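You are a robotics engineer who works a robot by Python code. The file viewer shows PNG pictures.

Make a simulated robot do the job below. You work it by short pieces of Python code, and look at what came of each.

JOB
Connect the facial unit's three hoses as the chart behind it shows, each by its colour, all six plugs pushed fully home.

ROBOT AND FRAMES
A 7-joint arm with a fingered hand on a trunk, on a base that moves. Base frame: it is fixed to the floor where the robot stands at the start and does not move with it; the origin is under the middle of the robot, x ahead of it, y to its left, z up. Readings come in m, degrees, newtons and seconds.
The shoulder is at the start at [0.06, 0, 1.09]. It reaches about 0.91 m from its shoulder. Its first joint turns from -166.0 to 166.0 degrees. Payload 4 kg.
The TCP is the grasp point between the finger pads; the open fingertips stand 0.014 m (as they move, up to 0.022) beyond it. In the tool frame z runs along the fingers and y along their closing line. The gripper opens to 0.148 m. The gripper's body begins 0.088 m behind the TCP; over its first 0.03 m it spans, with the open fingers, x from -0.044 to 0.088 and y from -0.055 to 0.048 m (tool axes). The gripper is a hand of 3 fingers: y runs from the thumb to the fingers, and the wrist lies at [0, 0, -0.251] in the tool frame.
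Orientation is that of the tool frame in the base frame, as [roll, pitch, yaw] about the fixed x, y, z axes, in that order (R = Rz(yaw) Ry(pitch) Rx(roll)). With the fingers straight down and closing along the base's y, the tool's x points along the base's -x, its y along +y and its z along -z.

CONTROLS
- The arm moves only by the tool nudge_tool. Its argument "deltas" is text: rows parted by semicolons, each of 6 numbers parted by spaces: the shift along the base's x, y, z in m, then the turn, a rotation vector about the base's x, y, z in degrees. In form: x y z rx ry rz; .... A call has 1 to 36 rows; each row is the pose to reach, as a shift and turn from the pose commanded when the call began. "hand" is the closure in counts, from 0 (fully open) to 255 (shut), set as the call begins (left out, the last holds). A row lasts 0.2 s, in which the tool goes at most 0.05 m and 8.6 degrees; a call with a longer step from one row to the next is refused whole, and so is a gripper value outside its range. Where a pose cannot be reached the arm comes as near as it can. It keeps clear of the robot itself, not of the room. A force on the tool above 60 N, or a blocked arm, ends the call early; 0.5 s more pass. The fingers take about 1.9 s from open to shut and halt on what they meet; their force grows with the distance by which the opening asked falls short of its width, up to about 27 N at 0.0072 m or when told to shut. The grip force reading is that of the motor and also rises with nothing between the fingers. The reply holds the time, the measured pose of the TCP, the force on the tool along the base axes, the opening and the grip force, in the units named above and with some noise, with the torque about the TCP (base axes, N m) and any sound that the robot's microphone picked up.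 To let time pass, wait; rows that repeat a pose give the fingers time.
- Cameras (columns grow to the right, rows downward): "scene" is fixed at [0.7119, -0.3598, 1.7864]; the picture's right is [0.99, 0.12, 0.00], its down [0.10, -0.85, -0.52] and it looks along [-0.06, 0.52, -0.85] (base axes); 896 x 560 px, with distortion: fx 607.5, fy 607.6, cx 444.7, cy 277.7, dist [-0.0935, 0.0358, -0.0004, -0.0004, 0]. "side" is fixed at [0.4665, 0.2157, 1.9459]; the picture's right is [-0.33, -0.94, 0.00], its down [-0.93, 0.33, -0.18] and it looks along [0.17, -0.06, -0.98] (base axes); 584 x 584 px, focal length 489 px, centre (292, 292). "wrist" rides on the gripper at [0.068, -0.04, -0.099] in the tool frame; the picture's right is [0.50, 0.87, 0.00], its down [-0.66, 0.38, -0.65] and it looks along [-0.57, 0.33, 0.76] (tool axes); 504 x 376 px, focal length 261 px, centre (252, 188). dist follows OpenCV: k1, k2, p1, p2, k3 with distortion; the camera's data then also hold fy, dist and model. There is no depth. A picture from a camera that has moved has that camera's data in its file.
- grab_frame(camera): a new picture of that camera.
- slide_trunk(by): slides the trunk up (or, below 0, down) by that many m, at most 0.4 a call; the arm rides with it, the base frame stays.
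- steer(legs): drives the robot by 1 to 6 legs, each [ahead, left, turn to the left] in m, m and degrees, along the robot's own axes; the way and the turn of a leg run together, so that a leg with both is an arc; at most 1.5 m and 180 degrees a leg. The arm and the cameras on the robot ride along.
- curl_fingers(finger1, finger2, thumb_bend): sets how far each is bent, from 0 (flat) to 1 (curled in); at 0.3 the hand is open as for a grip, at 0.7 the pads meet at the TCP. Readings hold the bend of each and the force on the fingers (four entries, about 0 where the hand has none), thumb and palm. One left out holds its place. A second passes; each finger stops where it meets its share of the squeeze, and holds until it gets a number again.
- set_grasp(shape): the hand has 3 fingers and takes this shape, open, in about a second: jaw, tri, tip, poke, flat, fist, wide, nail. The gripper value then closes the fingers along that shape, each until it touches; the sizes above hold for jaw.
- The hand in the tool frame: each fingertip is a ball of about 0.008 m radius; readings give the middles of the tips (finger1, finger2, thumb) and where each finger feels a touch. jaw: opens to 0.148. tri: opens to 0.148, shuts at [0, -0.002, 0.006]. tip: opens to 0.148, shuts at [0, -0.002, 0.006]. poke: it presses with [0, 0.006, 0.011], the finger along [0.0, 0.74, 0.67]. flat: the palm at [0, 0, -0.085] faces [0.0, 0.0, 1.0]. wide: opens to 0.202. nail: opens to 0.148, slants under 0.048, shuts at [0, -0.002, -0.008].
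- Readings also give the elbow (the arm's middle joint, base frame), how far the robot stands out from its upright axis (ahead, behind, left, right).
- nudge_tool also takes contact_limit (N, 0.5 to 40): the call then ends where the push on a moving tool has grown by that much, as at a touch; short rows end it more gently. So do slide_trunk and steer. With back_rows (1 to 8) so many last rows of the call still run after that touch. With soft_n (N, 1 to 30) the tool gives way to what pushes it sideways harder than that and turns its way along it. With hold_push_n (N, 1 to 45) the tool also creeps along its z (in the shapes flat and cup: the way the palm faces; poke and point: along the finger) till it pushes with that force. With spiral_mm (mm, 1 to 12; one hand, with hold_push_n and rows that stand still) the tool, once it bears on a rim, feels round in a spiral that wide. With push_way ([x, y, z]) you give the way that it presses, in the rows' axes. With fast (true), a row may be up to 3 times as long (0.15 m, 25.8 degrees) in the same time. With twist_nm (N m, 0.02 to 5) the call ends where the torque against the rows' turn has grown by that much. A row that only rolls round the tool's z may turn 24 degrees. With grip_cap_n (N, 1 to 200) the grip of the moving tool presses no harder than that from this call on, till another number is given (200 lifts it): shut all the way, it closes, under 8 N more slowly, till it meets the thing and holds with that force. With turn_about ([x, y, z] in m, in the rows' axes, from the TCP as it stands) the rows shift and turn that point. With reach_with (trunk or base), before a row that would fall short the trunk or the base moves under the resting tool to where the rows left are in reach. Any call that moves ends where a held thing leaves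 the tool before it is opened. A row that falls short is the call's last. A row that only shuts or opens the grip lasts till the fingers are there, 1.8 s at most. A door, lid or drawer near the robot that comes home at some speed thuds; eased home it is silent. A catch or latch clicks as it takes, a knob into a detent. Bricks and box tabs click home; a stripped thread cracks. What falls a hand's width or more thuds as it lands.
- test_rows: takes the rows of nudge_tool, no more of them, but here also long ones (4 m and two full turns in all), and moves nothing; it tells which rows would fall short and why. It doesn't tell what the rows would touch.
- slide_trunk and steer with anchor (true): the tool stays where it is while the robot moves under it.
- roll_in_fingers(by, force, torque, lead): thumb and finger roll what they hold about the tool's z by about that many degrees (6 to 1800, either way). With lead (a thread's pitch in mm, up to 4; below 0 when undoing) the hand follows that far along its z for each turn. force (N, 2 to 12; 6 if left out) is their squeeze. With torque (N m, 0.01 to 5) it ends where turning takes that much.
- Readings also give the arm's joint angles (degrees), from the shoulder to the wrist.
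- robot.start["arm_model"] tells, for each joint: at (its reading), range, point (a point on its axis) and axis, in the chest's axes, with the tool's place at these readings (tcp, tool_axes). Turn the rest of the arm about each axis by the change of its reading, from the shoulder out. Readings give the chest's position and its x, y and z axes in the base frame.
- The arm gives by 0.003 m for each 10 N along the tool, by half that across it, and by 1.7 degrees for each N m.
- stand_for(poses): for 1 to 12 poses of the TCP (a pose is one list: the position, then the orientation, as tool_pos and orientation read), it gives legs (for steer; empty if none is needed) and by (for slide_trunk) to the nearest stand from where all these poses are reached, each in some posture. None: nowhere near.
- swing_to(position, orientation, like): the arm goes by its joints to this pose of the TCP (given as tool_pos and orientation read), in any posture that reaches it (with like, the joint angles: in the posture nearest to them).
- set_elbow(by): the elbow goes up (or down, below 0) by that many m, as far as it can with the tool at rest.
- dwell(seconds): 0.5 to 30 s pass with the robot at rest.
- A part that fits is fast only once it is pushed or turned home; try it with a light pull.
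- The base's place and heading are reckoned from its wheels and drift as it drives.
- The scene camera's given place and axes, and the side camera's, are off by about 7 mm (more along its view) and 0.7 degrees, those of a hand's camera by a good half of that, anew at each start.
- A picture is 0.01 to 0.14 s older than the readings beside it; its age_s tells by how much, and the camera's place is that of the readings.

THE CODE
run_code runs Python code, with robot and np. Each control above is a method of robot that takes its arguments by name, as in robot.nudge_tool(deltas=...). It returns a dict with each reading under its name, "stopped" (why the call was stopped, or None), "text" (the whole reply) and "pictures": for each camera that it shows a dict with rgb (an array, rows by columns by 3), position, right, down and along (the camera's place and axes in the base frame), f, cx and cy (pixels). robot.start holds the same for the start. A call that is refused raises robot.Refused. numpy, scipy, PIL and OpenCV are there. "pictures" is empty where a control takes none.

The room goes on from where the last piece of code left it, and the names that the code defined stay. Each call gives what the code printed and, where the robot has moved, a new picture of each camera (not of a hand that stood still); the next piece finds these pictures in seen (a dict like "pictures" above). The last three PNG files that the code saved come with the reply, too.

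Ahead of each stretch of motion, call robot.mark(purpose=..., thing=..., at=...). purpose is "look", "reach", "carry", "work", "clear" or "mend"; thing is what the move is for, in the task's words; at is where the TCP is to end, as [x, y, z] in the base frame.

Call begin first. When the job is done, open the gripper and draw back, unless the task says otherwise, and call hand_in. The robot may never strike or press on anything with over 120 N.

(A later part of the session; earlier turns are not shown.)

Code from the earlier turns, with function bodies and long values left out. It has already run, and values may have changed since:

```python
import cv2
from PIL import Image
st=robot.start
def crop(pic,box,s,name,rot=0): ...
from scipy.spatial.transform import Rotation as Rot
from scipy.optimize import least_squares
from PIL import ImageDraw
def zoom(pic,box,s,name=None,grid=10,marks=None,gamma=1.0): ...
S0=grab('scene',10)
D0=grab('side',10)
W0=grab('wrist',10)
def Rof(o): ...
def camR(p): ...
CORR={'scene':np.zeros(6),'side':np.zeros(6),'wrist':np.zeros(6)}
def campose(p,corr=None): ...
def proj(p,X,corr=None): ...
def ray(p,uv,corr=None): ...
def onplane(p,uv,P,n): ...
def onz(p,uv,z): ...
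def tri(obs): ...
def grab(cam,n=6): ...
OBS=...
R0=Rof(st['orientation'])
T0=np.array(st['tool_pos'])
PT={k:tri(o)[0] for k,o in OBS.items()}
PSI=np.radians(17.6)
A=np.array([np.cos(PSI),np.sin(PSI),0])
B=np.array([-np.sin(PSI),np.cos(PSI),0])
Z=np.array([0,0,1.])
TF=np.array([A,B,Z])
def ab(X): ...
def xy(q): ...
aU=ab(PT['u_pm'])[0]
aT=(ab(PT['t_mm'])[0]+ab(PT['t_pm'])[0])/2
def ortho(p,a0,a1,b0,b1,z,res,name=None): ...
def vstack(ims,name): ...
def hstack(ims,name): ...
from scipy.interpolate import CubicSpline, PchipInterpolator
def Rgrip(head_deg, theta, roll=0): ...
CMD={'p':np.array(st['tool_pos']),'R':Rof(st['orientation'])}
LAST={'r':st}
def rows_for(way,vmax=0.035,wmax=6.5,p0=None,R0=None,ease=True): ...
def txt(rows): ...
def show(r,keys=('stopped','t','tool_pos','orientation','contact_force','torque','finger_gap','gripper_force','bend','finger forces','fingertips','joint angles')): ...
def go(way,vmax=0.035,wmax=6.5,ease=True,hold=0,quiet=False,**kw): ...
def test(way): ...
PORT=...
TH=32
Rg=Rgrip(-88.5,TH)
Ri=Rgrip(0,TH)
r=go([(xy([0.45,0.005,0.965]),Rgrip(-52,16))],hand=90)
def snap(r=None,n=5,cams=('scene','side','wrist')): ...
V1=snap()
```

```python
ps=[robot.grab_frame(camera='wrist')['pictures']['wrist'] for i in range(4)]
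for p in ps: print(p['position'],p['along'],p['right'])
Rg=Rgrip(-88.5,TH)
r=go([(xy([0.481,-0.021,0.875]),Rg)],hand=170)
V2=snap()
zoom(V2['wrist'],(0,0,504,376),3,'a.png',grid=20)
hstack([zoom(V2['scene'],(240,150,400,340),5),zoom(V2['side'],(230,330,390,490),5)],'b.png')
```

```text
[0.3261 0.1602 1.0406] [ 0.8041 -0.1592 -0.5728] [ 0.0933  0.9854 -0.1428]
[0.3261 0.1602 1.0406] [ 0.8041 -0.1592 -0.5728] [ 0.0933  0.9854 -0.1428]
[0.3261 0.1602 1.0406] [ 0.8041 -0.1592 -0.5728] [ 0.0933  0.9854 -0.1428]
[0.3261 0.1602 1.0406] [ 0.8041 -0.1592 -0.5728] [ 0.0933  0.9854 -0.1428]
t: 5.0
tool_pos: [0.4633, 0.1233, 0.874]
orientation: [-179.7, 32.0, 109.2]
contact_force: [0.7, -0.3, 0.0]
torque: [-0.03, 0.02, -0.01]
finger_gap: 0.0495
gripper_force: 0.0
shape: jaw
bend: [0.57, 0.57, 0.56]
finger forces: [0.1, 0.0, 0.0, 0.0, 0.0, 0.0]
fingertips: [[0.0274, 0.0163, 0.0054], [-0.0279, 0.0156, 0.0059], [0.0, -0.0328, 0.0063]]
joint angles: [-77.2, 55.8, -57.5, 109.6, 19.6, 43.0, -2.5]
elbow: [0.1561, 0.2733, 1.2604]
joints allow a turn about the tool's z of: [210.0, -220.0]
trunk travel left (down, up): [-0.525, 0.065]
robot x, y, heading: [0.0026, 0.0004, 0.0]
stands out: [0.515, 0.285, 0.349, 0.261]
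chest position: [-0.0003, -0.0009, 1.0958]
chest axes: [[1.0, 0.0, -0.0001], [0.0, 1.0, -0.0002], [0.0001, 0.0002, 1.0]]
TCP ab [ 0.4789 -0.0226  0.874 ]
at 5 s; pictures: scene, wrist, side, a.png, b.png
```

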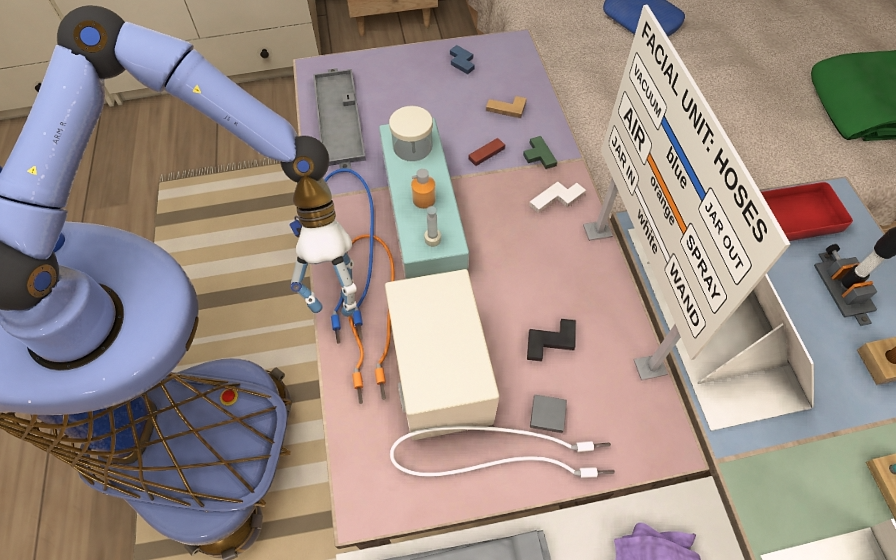

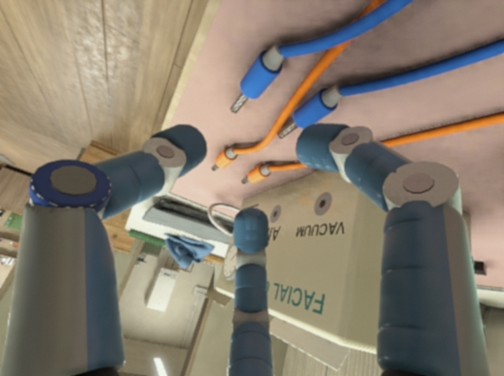

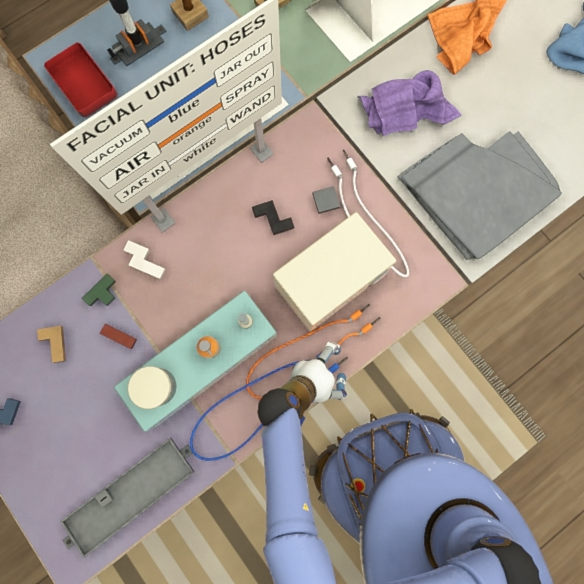

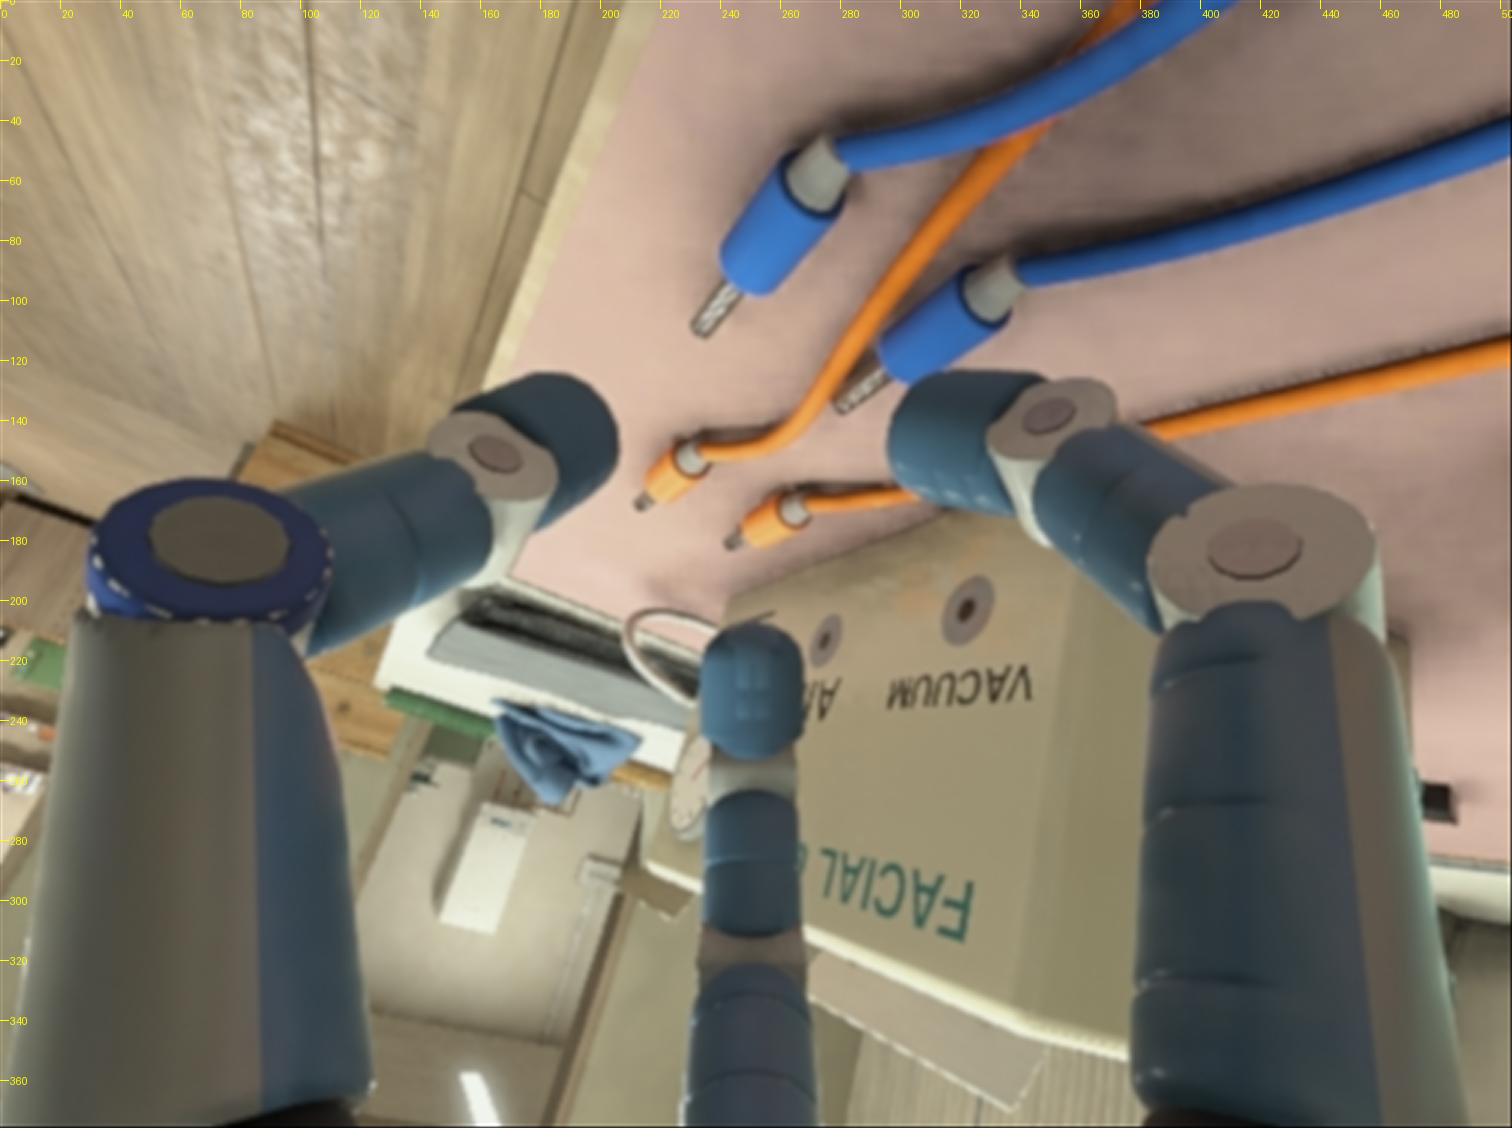

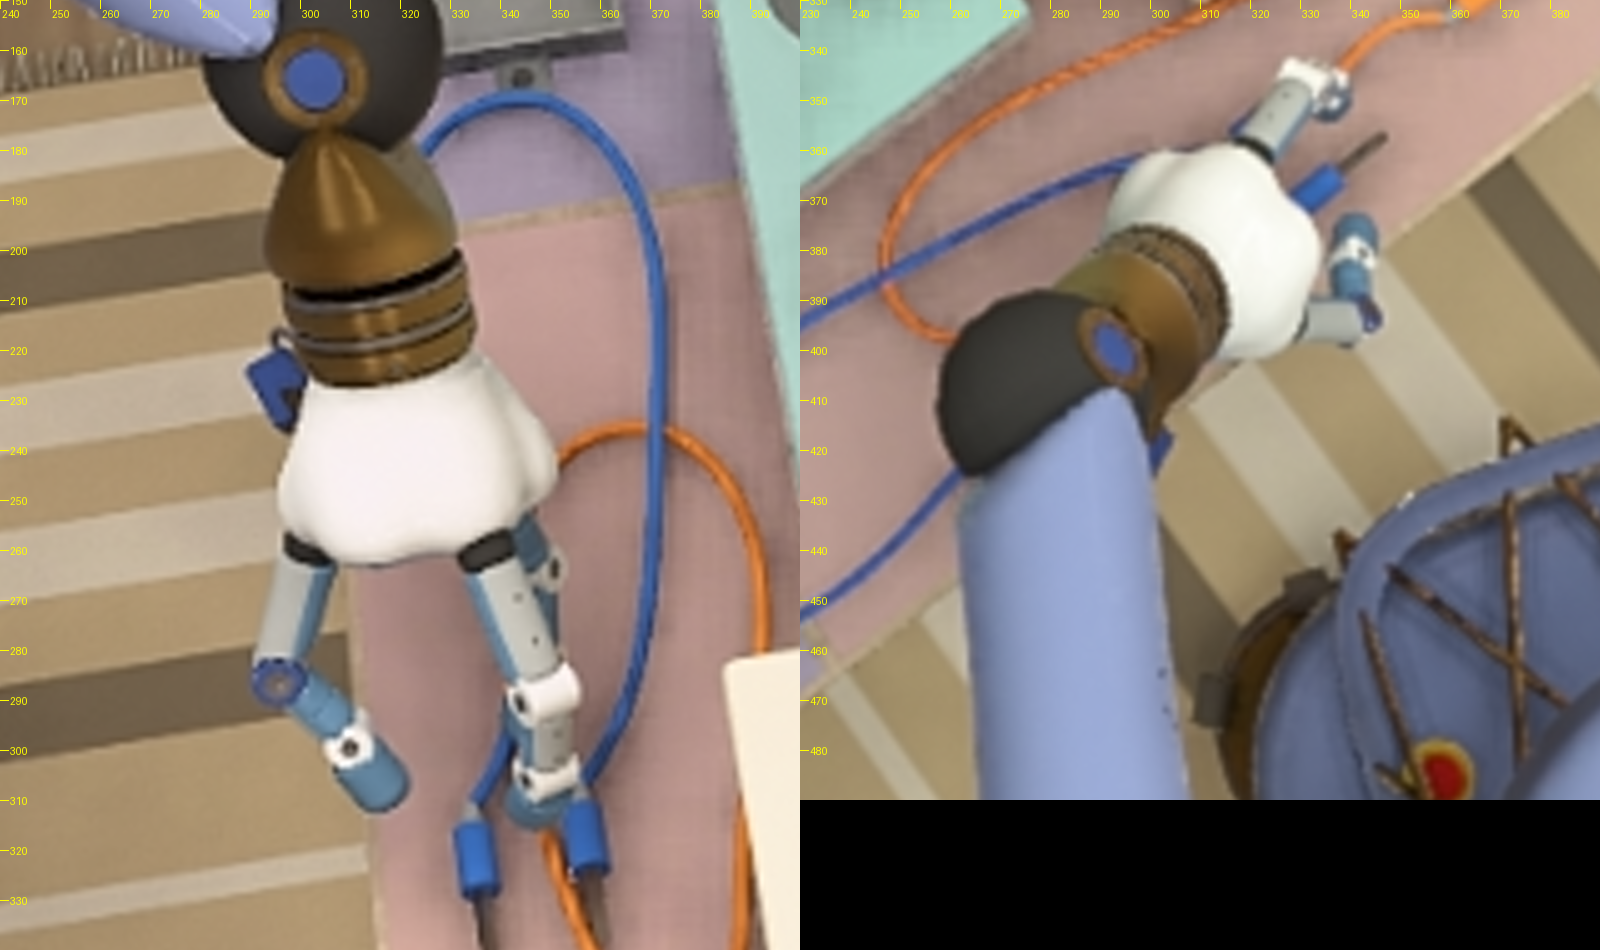

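```python
r=robot.curl_fingers(finger1=0.7,finger2=0.7); LAST['r']=r; show(r)
V3=snap()
zoom(V3['wrist'],(0,0,504,376),3,'a.png',grid=20)
hstack([zoom(V3['scene'],(280,230,380,340),8),zoom(V3['side'],(290,320,380,430),8)],'b.png')
for V in (V1,V2,V3):
    p=V['wrist']; rd=p['rd']; R=Rof(rd['orientation']); print(R.T@(p['position']-np.array(rd['tool_pos'])), (R.T@camR(p)).T.ravel())
p=W0;R=R0;print(R.T@(p['position']-T0), (R.T@camR(p)).T.ravel())
```

```text
t: 6.1
tool_pos: [0.4631, 0.1236, 0.8743]
orientation: [-179.7, 32.0, 109.3]
contact_force: [-0.3, 0.2, 0.6]
mean force: [0.25, -0.08, 0.01]
torque: [0.0, 0.01, 0.0]
finger_gap: 0.023
gripper_force: 0.1
shape: fingers
bend: [0.69, 0.69, 0.56]
finger forces: [0.0, 0.0, 0.0, 0.0, 0.1, 0.0]
fingertips: [[0.0083, 0.0053, 0.0056], [-0.0077, 0.0045, 0.0062], [0.0, -0.0328, 0.0063]]
joint angles: [-77.3, 55.7, -57.5, 109.7, 19.6, 42.9, -2.6]
elbow: [0.1523, 0.2756, 1.2632]
trunk travel left (down, up): [-0.525, 0.065]
robot x, y, heading: [0.0026, 0.0004, 0.0]
stands out: [0.503, 0.285, 0.349, 0.261]
chest position: [-0.0004, -0.0009, 1.0958]
chest axes: [[1.0, 0.0, 0.0], [0.0, 1.0, -0.0002], [0.0, 0.0002, 1.0]]
TCP ab [ 0.4788 -0.0222  0.8743]
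[ 0.0688 -0.0412 -0.1011] [ 0.5005  0.8657 -0.0003 -0.656   0.3789 -0.6528 -0.565   0.3269  0.7575]
[ 0.0693 -0.0379 -0.099 ] [ 0.5004  0.8658  0.0003 -0.6543  0.3784 -0.6547 -0.567   0.3275  0.7558]
[ 0.0692 -0.0379 -0.0991] [ 0.5003  0.8658 -0.0008 -0.6552  0.378  -0.6541 -0.5661  0.3278  0.7564]
[ 0.07   -0.0403 -0.0986] [ 0.5008  0.8656  0.001  -0.6549  0.3796 -0.6534 -0.566   0.3266  0.757 ]
at 6 s; pictures: scene, wrist, side, a.png, b.png
```

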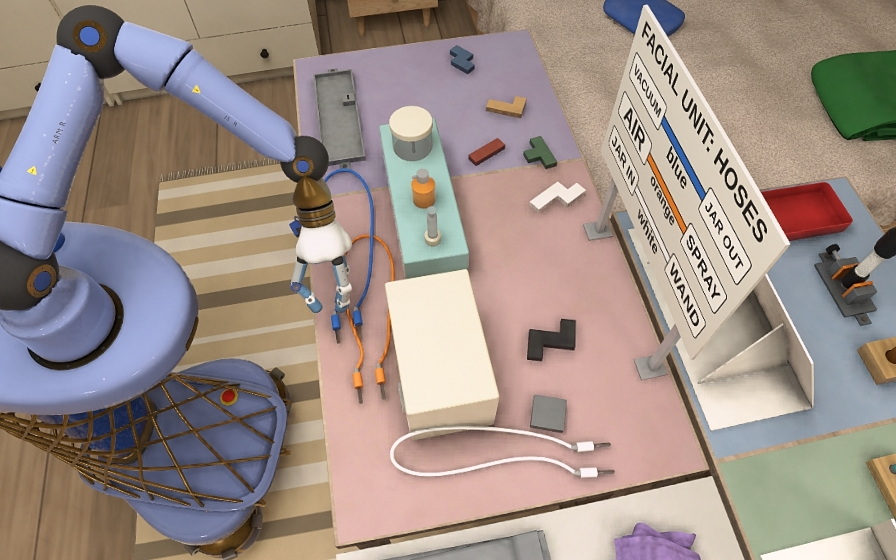

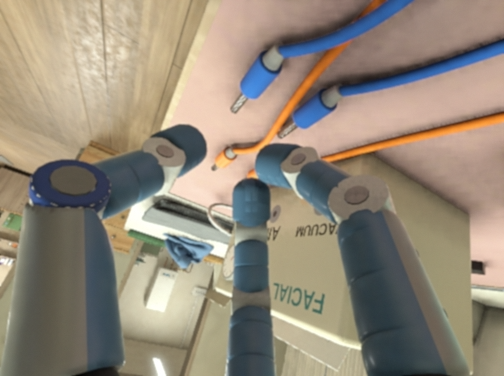

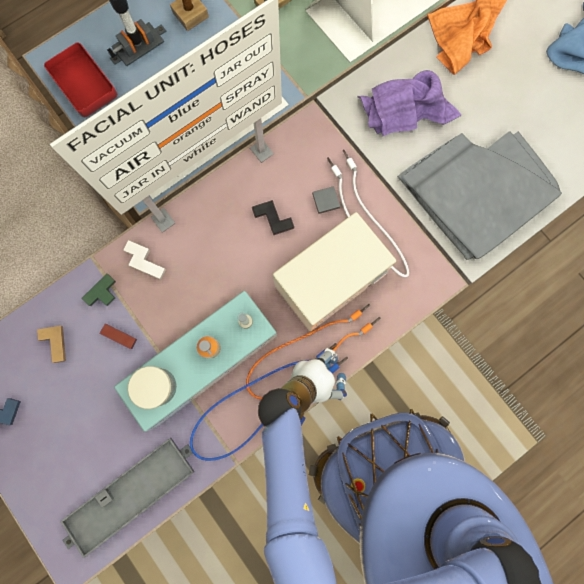

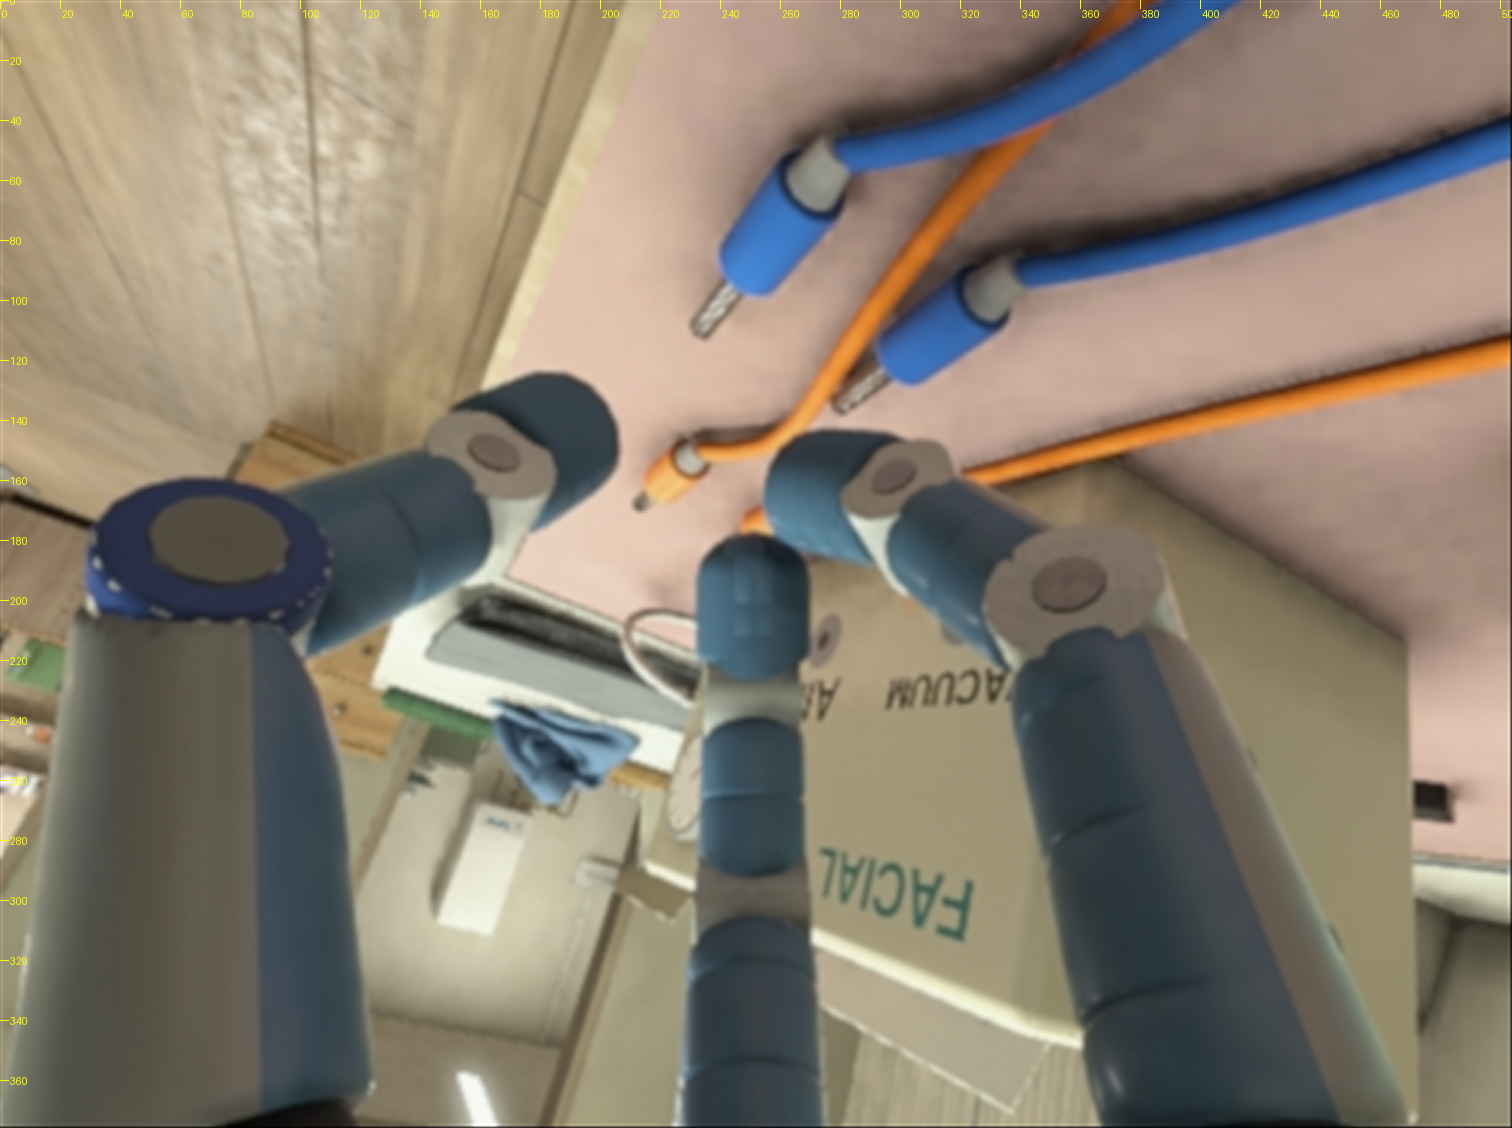

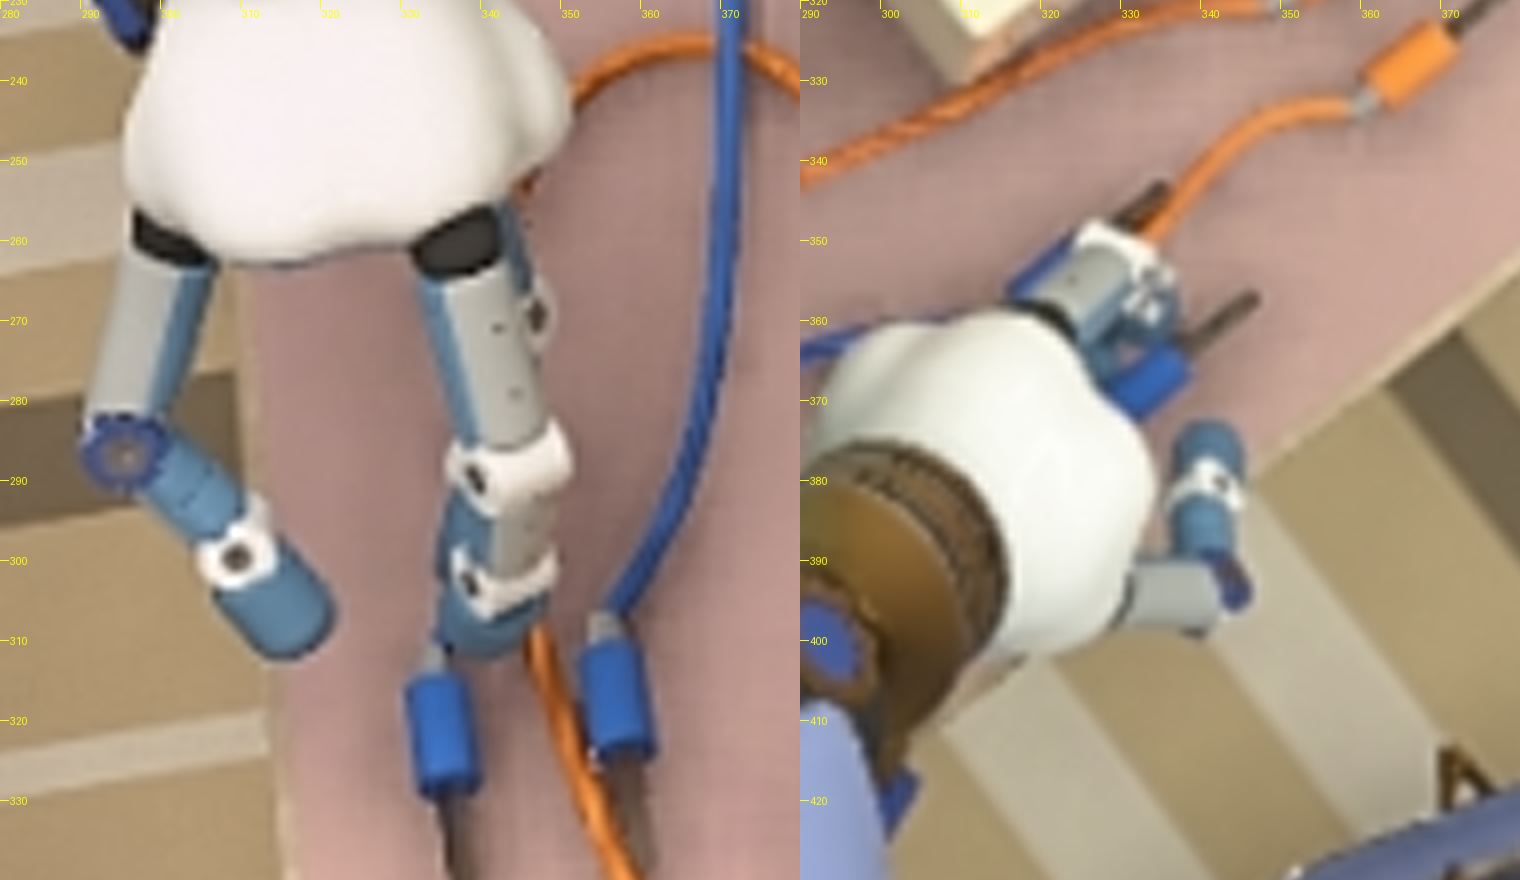

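```python
def darkspot(p,uv,rad):
    g=p['rgbf'].mean(2); uv=np.array(uv,float)
    yy,xx=np.mgrid[0:g.shape[0],0:g.shape[1]]
    for it in range(4):
        d=np.hypot(xx-uv[0],yy-uv[1]); ring=g[(d>rad)&(d<rad+1.3)]; ins=d<=rad
        bg=np.median(ring); mn=g[ins].min()
        w=np.clip(bg-0.3*(bg-mn)-g,0,None)*ins
        uv=np.array([(w*xx).sum(),(w*yy).sum()])/w.sum()
    return uv
w1,w2,w3=V1['wrist'],V2['wrist'],V3['wrist']
OBS['VAC']=[(W0,darkspot(W0,(157.6,154),3)),(w1,darkspot(w1,(242.7,168),4)),(w2,darkspot(w2,(322.3,203),5))]
OBS['AIR']=[(W0,darkspot(W0,(110.7,146),3)),(w1,darkspot(w1,(191.7,176),3.5)),(w2,darkspot(w2,(275,213),3.5))]
OBS['WAND']=[(W0,darkspot(W0,(237.6,185.1),3)),(w1,darkspot(w1,(375.7,171),5))]
OBS['SPRAY']=[(W0,darkspot(W0,(286.2,193.3),3)),(w1,(485.3,156.3))]
OBS['JOUT']=[(W0,darkspot(W0,(334.9,201.8),3))]
OBS['JIN']=[(W0,darkspot(W0,(369.6,207.6),3))]
OBS['u_mm'].append((w1,(101,243.7))); OBS['u_pp'].append((w1,(300.3,284.3)))
OBS['t_mm'].append((w1,(340.3,202.7))); OBS['t_mp'].append((w1,(351.7,249.3)))
for k in PORT: PT[k]=xy(PORT[k]); print(k,[np.round(u,2) for p,u in OBS[k]])
# plug silhouettes
def colmask(p,col):
    f=p['rgbf']; r,g,b=f[...,0],f[...,1],f[...,2]; s=r+g+b+1
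    if col=='blue': return (b-r)/s*3
    if col=='orange': return (r-b)/s*3
BL,BR,PL,PR,KL,KR=0.028,0.007,0.028,0.003,0.010,0.0045
def circ(c,d,r,n=48):
    u=np.cross(d,Z); u/=np.linalg.norm(u); v=np.cross(u,d); t=np.linspace(0,2*np.pi,n+1)
    return c+r*(np.outer(np.cos(t),u)+np.outer(np.sin(t),v))
def plugcurves(p,c,d):
    out=[]
    for s0,s1,r in [(-BL/2,BL/2,BR),(BL/2,BL/2+PL,PR),(-BL/2-KL,-BL/2,KR)]:
        uv=proj(p,np.vstack([circ(c+s0*d,d,r),circ(c+s1*d,d,r)])).astype(np.float32)
        h=cv2.convexHull(uv)[:,0]; out.append(np.vstack([h,h[:1]]))
    return out
def overlay(p,box,s,curves=(),marks=None,grid=10,gamma=1.0):
    im=zoom(p,box,s,marks=marks,grid=grid,gamma=gamma); d=ImageDraw.Draw(im)
    for c in curves: d.line([((u-box[0])*s,(v-box[1])*s) for u,v in c],fill=(0,255,0))
    return im
def hd(h,pitch=0):
    h=PSI+np.radians(h); t=np.radians(pitch); return np.array([np.cos(h)*np.cos(t),np.sin(h)*np.cos(t),np.sin(t)])
def BA(verbose=True):
    keys=[k for k in OBS]
    x0=np.r_[CORR['scene'],CORR['side'],CORR['wrist'],np.concatenate([PT[k] for k in keys])]
    def res(x):
        c={'scene':x[:6],'side':x[6:12],'wrist':x[12:18]}; P=dict(zip(keys,x[18:].reshape(-1,3))); o=[]
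        for cam,(sp,sr) in {'scene':(0.006,0.5),'side':(0.006,0.5),'wrist':(0.003,0.3)}.items():
            o+= [c[cam][:3]/np.array([sp,sp,sp*1.5]),c[cam][3:]/np.radians(sr)]
        for k in keys:
            for p,uv in OBS[k]:
                sg=0.25 if k in PORT else 0.5
                o.append((proj(p,P[k],c)-uv)/sg)
        for grp in (['u_pm','u_pp','u_mp','u_mm'],['t_pm','t_pp','t_mp','t_mm'],['bo','oo','oi','w1','w2'],list(PORT)):
            z=np.array([P[k][2] for k in grp]); o.append((z-z.mean())/0.0007)
        e=P['t_pm']-P['t_mm']; n=np.cross(e,Z); n/=np.linalg.norm(n)
        o.append(np.array([(P[k]-P['WAND'])@n for k in ('SPRAY','JOUT','JIN')])/0.0002)
        o.append(np.array([(P['WAND']-P['t_mm'])@n+0.0005,(P['VAC']-P['u_pm'])@n+0.0005,(P['AIR']-P['VAC'])@n])/0.0007)
        for f in EXTRA: o.append(f(c,P))
        return np.concatenate(o)
    s=least_squares(res,x0,x_scale=1e-3,loss='soft_l1'); x=s.x
    CORR.update({'scene':x[:6],'side':x[6:12],'wrist':x[12:18]}); PT.update(dict(zip(keys,x[18:].reshape(-1,3))))
    cov=np.linalg.inv(s.jac.T@s.jac); sd=np.sqrt(np.diag(cov))
    for i,cam in enumerate(CORR): print(cam,CORR[cam][:3]*1000,np.degrees(CORR[cam][3:]),'sd',sd[6*i:6*i+3]*1000)
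    for i,k in enumerate(keys):
        if verbose or k in PORT: print(k,ab(PT[k]),np.round(sd[18+3*i:21+3*i]*1000,1),np.round(np.concatenate([proj(p,PT[k])-uv for p,uv in OBS[k]]),1))
EXTRA=[]
BA()
c=PT['bo']; d=hd(-88.5)
hstack([overlay(w1,(200,35,300,135),7,plugcurves(w1,c,d)+plugcurves(w1,PT['bi'],d)),overlay(w2,(220,35,350,145),7,plugcurves(w2,c,d)+plugcurves(w2,PT['bi'],d))],'a.png')
```

```text
AIR [array([110.69, 145.85]), array([191.54, 176.44]), array([274.78, 213.46])]
VAC [array([157.3 , 154.02]), array([242.32, 168.02]), array([322.04, 203.16])]
WAND [array([237.49, 185.17]), array([375.48, 170.88])]
SPRAY [array([286.35, 193.44]), array([485.3, 156.3])]
JOUT [array([334.99, 201.73])]
JIN [array([369.65, 207.69])]
scene [1.5751 0.4184 6.3144] [-0.2411 -0.3156  0.1552] sd [3.9115 3.4183 4.0911]
side [0.9914 3.2579 5.5089] [0.0741 0.3036 0.2541] sd [4.3111 3.8689 4.3006]
wrist [-1.0102 -2.7372  2.8142] [ 0.181  -0.0761  0.0885] sd [1.4232 3.0239 1.3355]
u_pm [ 0.5668 -0.0396  0.9317] [1.2 1.4 3. ] [ 0.1 -0.2 -0.1  0.5 -0.4 -0. ]
u_pp [ 0.7036 -0.0396  0.9328] [1.6 1.6 3. ] [ 0.   0.1 -0.  -0.1 -0.4 -0.4  0.6 -0.2]
u_mp [ 0.7036 -0.2657  0.932 ] [1.9 1.7 3.1] [ 0.1  0.2 -0.2  0.3]
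u_mm [ 0.5668 -0.2656  0.9307] [1.5 1.4 3.1] [ 0.1  0.   0.   0.5 -0.1  0.9]
t_mm [0.6053 0.0264 0.8768] [1.4 1.4 3.1] [-0.4  0.   0.1  0.   0.1 -0.2 -0.   0.6]
t_mp [0.7224 0.0259 0.8778] [1.8 1.8 3.1] [ 0.2  0.2  0.1  0.  -0.3 -0.2  0.4 -0.1]
t_pm [0.6068 0.3703 0.8774] [2.4 2.6 3.2] [-0.2  0.2 -0.  -0.2  0.2  0. ]
t_pp [0.7221 0.3708 0.8774] [2.6 2.9 3.2] [-0.1  0.1 -0.1 -0. ]
bo [ 0.4669 -0.0298  0.8106] [1.3 1.3 3.4] [-0.2 -0.2  0.2 -0.2 -0.   0.1]
bi [ 0.5071 -0.0289  0.8108] [1.4 1.4 3.5] [-0.1 -0.   0.2 -0.3  0.2 -0. ]
oo [ 0.4926 -0.1483  0.8109] [1.4 1.3 3.4] [-0.3  0.1  0.3 -0.3  0.3  0.2]
oi [ 0.5318 -0.1478  0.8112] [1.4 1.3 3.4] [-0.   0.3 -0.1 -0.2  0.3 -0.1]
bo_t [ 0.468  -0.0715  0.8085] [1.3 1.4 3.7] [ 0.2 -0.3 -0.3  0.  -0.3 -0.4]
bi_t [ 0.5082 -0.0703  0.809 ] [1.8 1.4 4.4] [-0.2  0.1 -0.2 -0. ]
oo_t [ 0.4932 -0.1897  0.8074] [1.5 1.5 4.2] [ 0.1 -0.   0.1  0.1]
oi_t [ 0.5325 -0.1897  0.8074] [1.5 1.3 3.5] [ 0.3 -0.2  0.1  0.  -0.1 -0.2]
w1 [ 0.8395 -0.3333  0.8109] [2.8 2.1 3.4] [ 0.  -0.   0.1  0. ]
w2 [ 0.8322 -0.3745  0.8108] [2.8 2.1 3.4] [-0.1 -0.   0.  -0.2]
w1_t [ 0.881  -0.3379  0.8099] [3.  2.2 4.4] [-0.  0. -0. -0.]
w2_t [ 0.8733 -0.3813  0.8107] [3.1 2.2 4.5] [ 0. -0.  0.  0.]
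lid [0.665  0.2957 0.9502] [2.2 2.5 3.2] [-0.   0.1 -0.1  0.1 -0.1  0.1]
spray [0.6646 0.1592 0.9547] [1.8 2.  3.1] [ 0.2 -0.1  0.2  0.1  0.  -0.1]
wand [0.6636 0.0653 0.9667] [1.6 1.7 3.1] [-0.2 -0.1 -0.2 -0.3 -0.1 -0.1]
screw [0.5223 0.3411 0.8055] [2.3 2.7 3.9] [ 0.1 -0.   0.1  0.2 -0.1  0. ]
VAC [ 0.566  -0.0786  0.8402] [1.2 1.2 2.9] [-0.1  0.   0.1  0.6 -0.1 -0.3]
AIR [ 0.5659 -0.1529  0.8402] [1.2 1.2 3. ] [ 0.  -0.1  0.1  0.6 -0.1 -0.2]
WAND [0.6046 0.0651 0.8399] [1.5 1.4 3.1] [-0.1 -0.   0.   0. ]
SPRAY [0.605  0.1598 0.8397] [1.7 1.7 3.1] [ 0.  -0.   0.   0.1]
JOUT [0.6055 0.259  0.8399] [2.  2.  3.1] [-0.  0.]
JIN [0.6058 0.3333 0.84  ] [2.3 2.3 3.1] [ 0. -0.]
at 6 s; pictures: a.png
```

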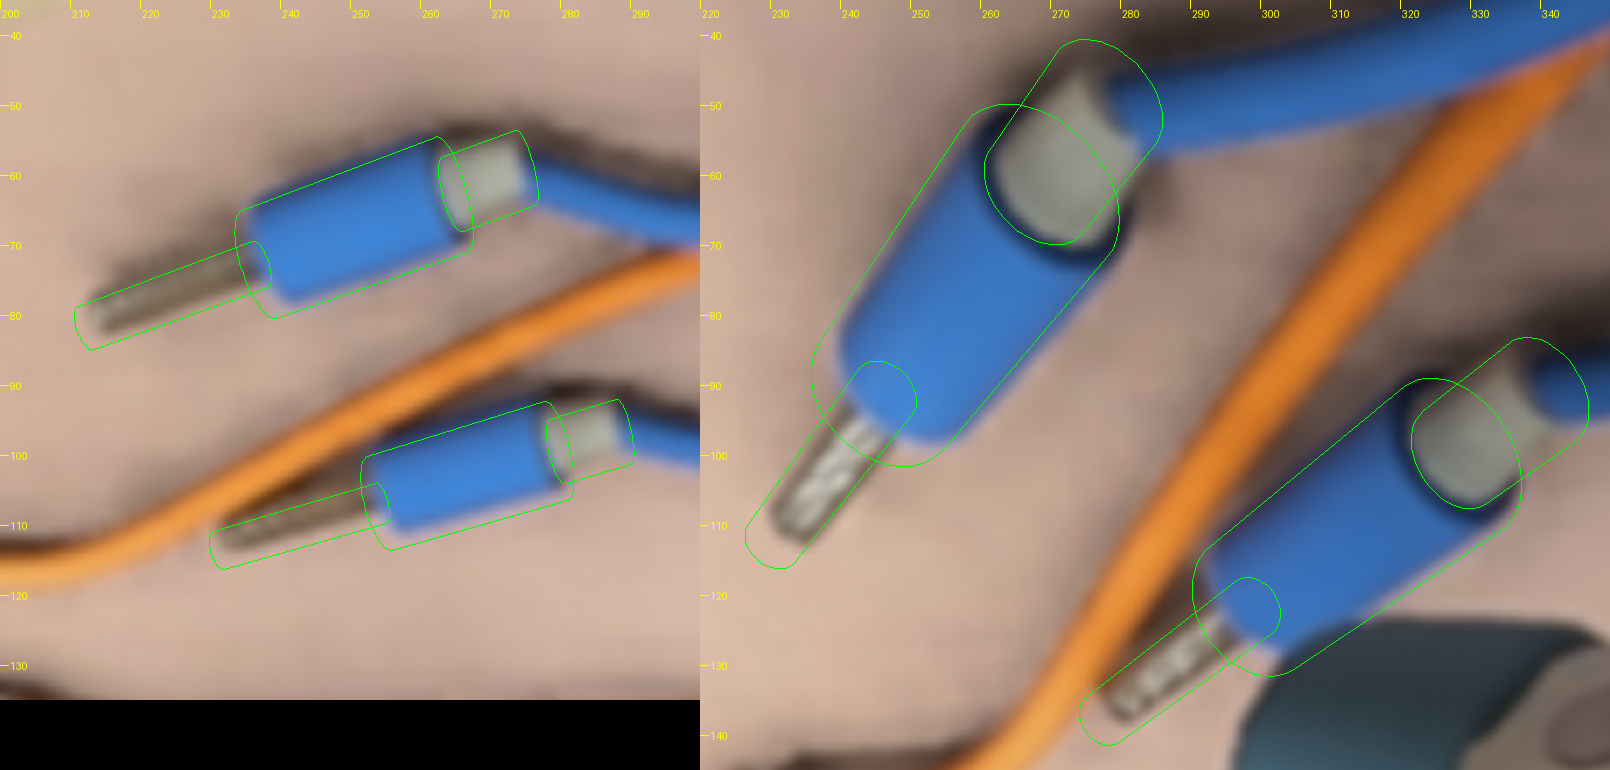

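```python
MP=np.array([0.068,-0.04,-0.099]); MP=np.array([0.0788*np.cos(np.radians(30)),-0.0788*0.5,-0.099])
MR=np.array([[0.5,0.8660,0],[-0.655,0.378,-0.654],[-0.566,0.327,0.7565]]).T
u_,s_,vt_=np.linalg.svd(MR); MR=u_@vt_
def toolpose(w):
    R=camR(w)@MR.T; return np.array(w['position'])-R@MP,R
def sphere(p,c,r):
    C,_=campose(p); v=c-C; L=np.linalg.norm(v); v/=L
    return proj(p,circ(c-v*r*r/L,v,r*np.sqrt(1-r*r/L/L)))
def tipsW(w,rd=None):
    T,R=toolpose(w); return np.array((rd or w['rd'])['fingertips'])@R.T+T
W0['rd']=st
for w in (W0,w1,w2,w3): print(ab(toolpose(w)[0]),ab(w['rd']['tool_pos']))
vstack([overlay(W0,(20,50,490,290),3,[sphere(W0,t,0.008) for t in tipsW(W0)]),overlay(w1,(20,80,490,270),3,[sphere(w1,t,0.008) for t in tipsW(w1)])],'a.png')
vstack([overlay(w,(130,110,380,250),6,[sphere(w,t,0.008) for t in tipsW(w)]) for w in (w2,w3)],'b.png')
hstack([overlay(V3['scene'],(285,270,365,330),10,[sphere(V3['scene'],t,0.008) for t in tipsW(w3)]),overlay(V3['side'],(305,340,365,400),10,[sphere(V3['side'],t,0.008) for t in tipsW(w3)])],'c.png')
```

```text
[0.3723 0.0425 1.1137] [0.3743 0.0428 1.1142]
[0.4471 0.0048 0.964 ] [0.4493 0.0049 0.9623]
[ 0.4805 -0.0216  0.8735] [ 0.4789 -0.0226  0.874 ]
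[ 0.4803 -0.0213  0.8738] [ 0.4788 -0.0222  0.8743]
at 6 s; pictures: a.png, b.png, c.png
```

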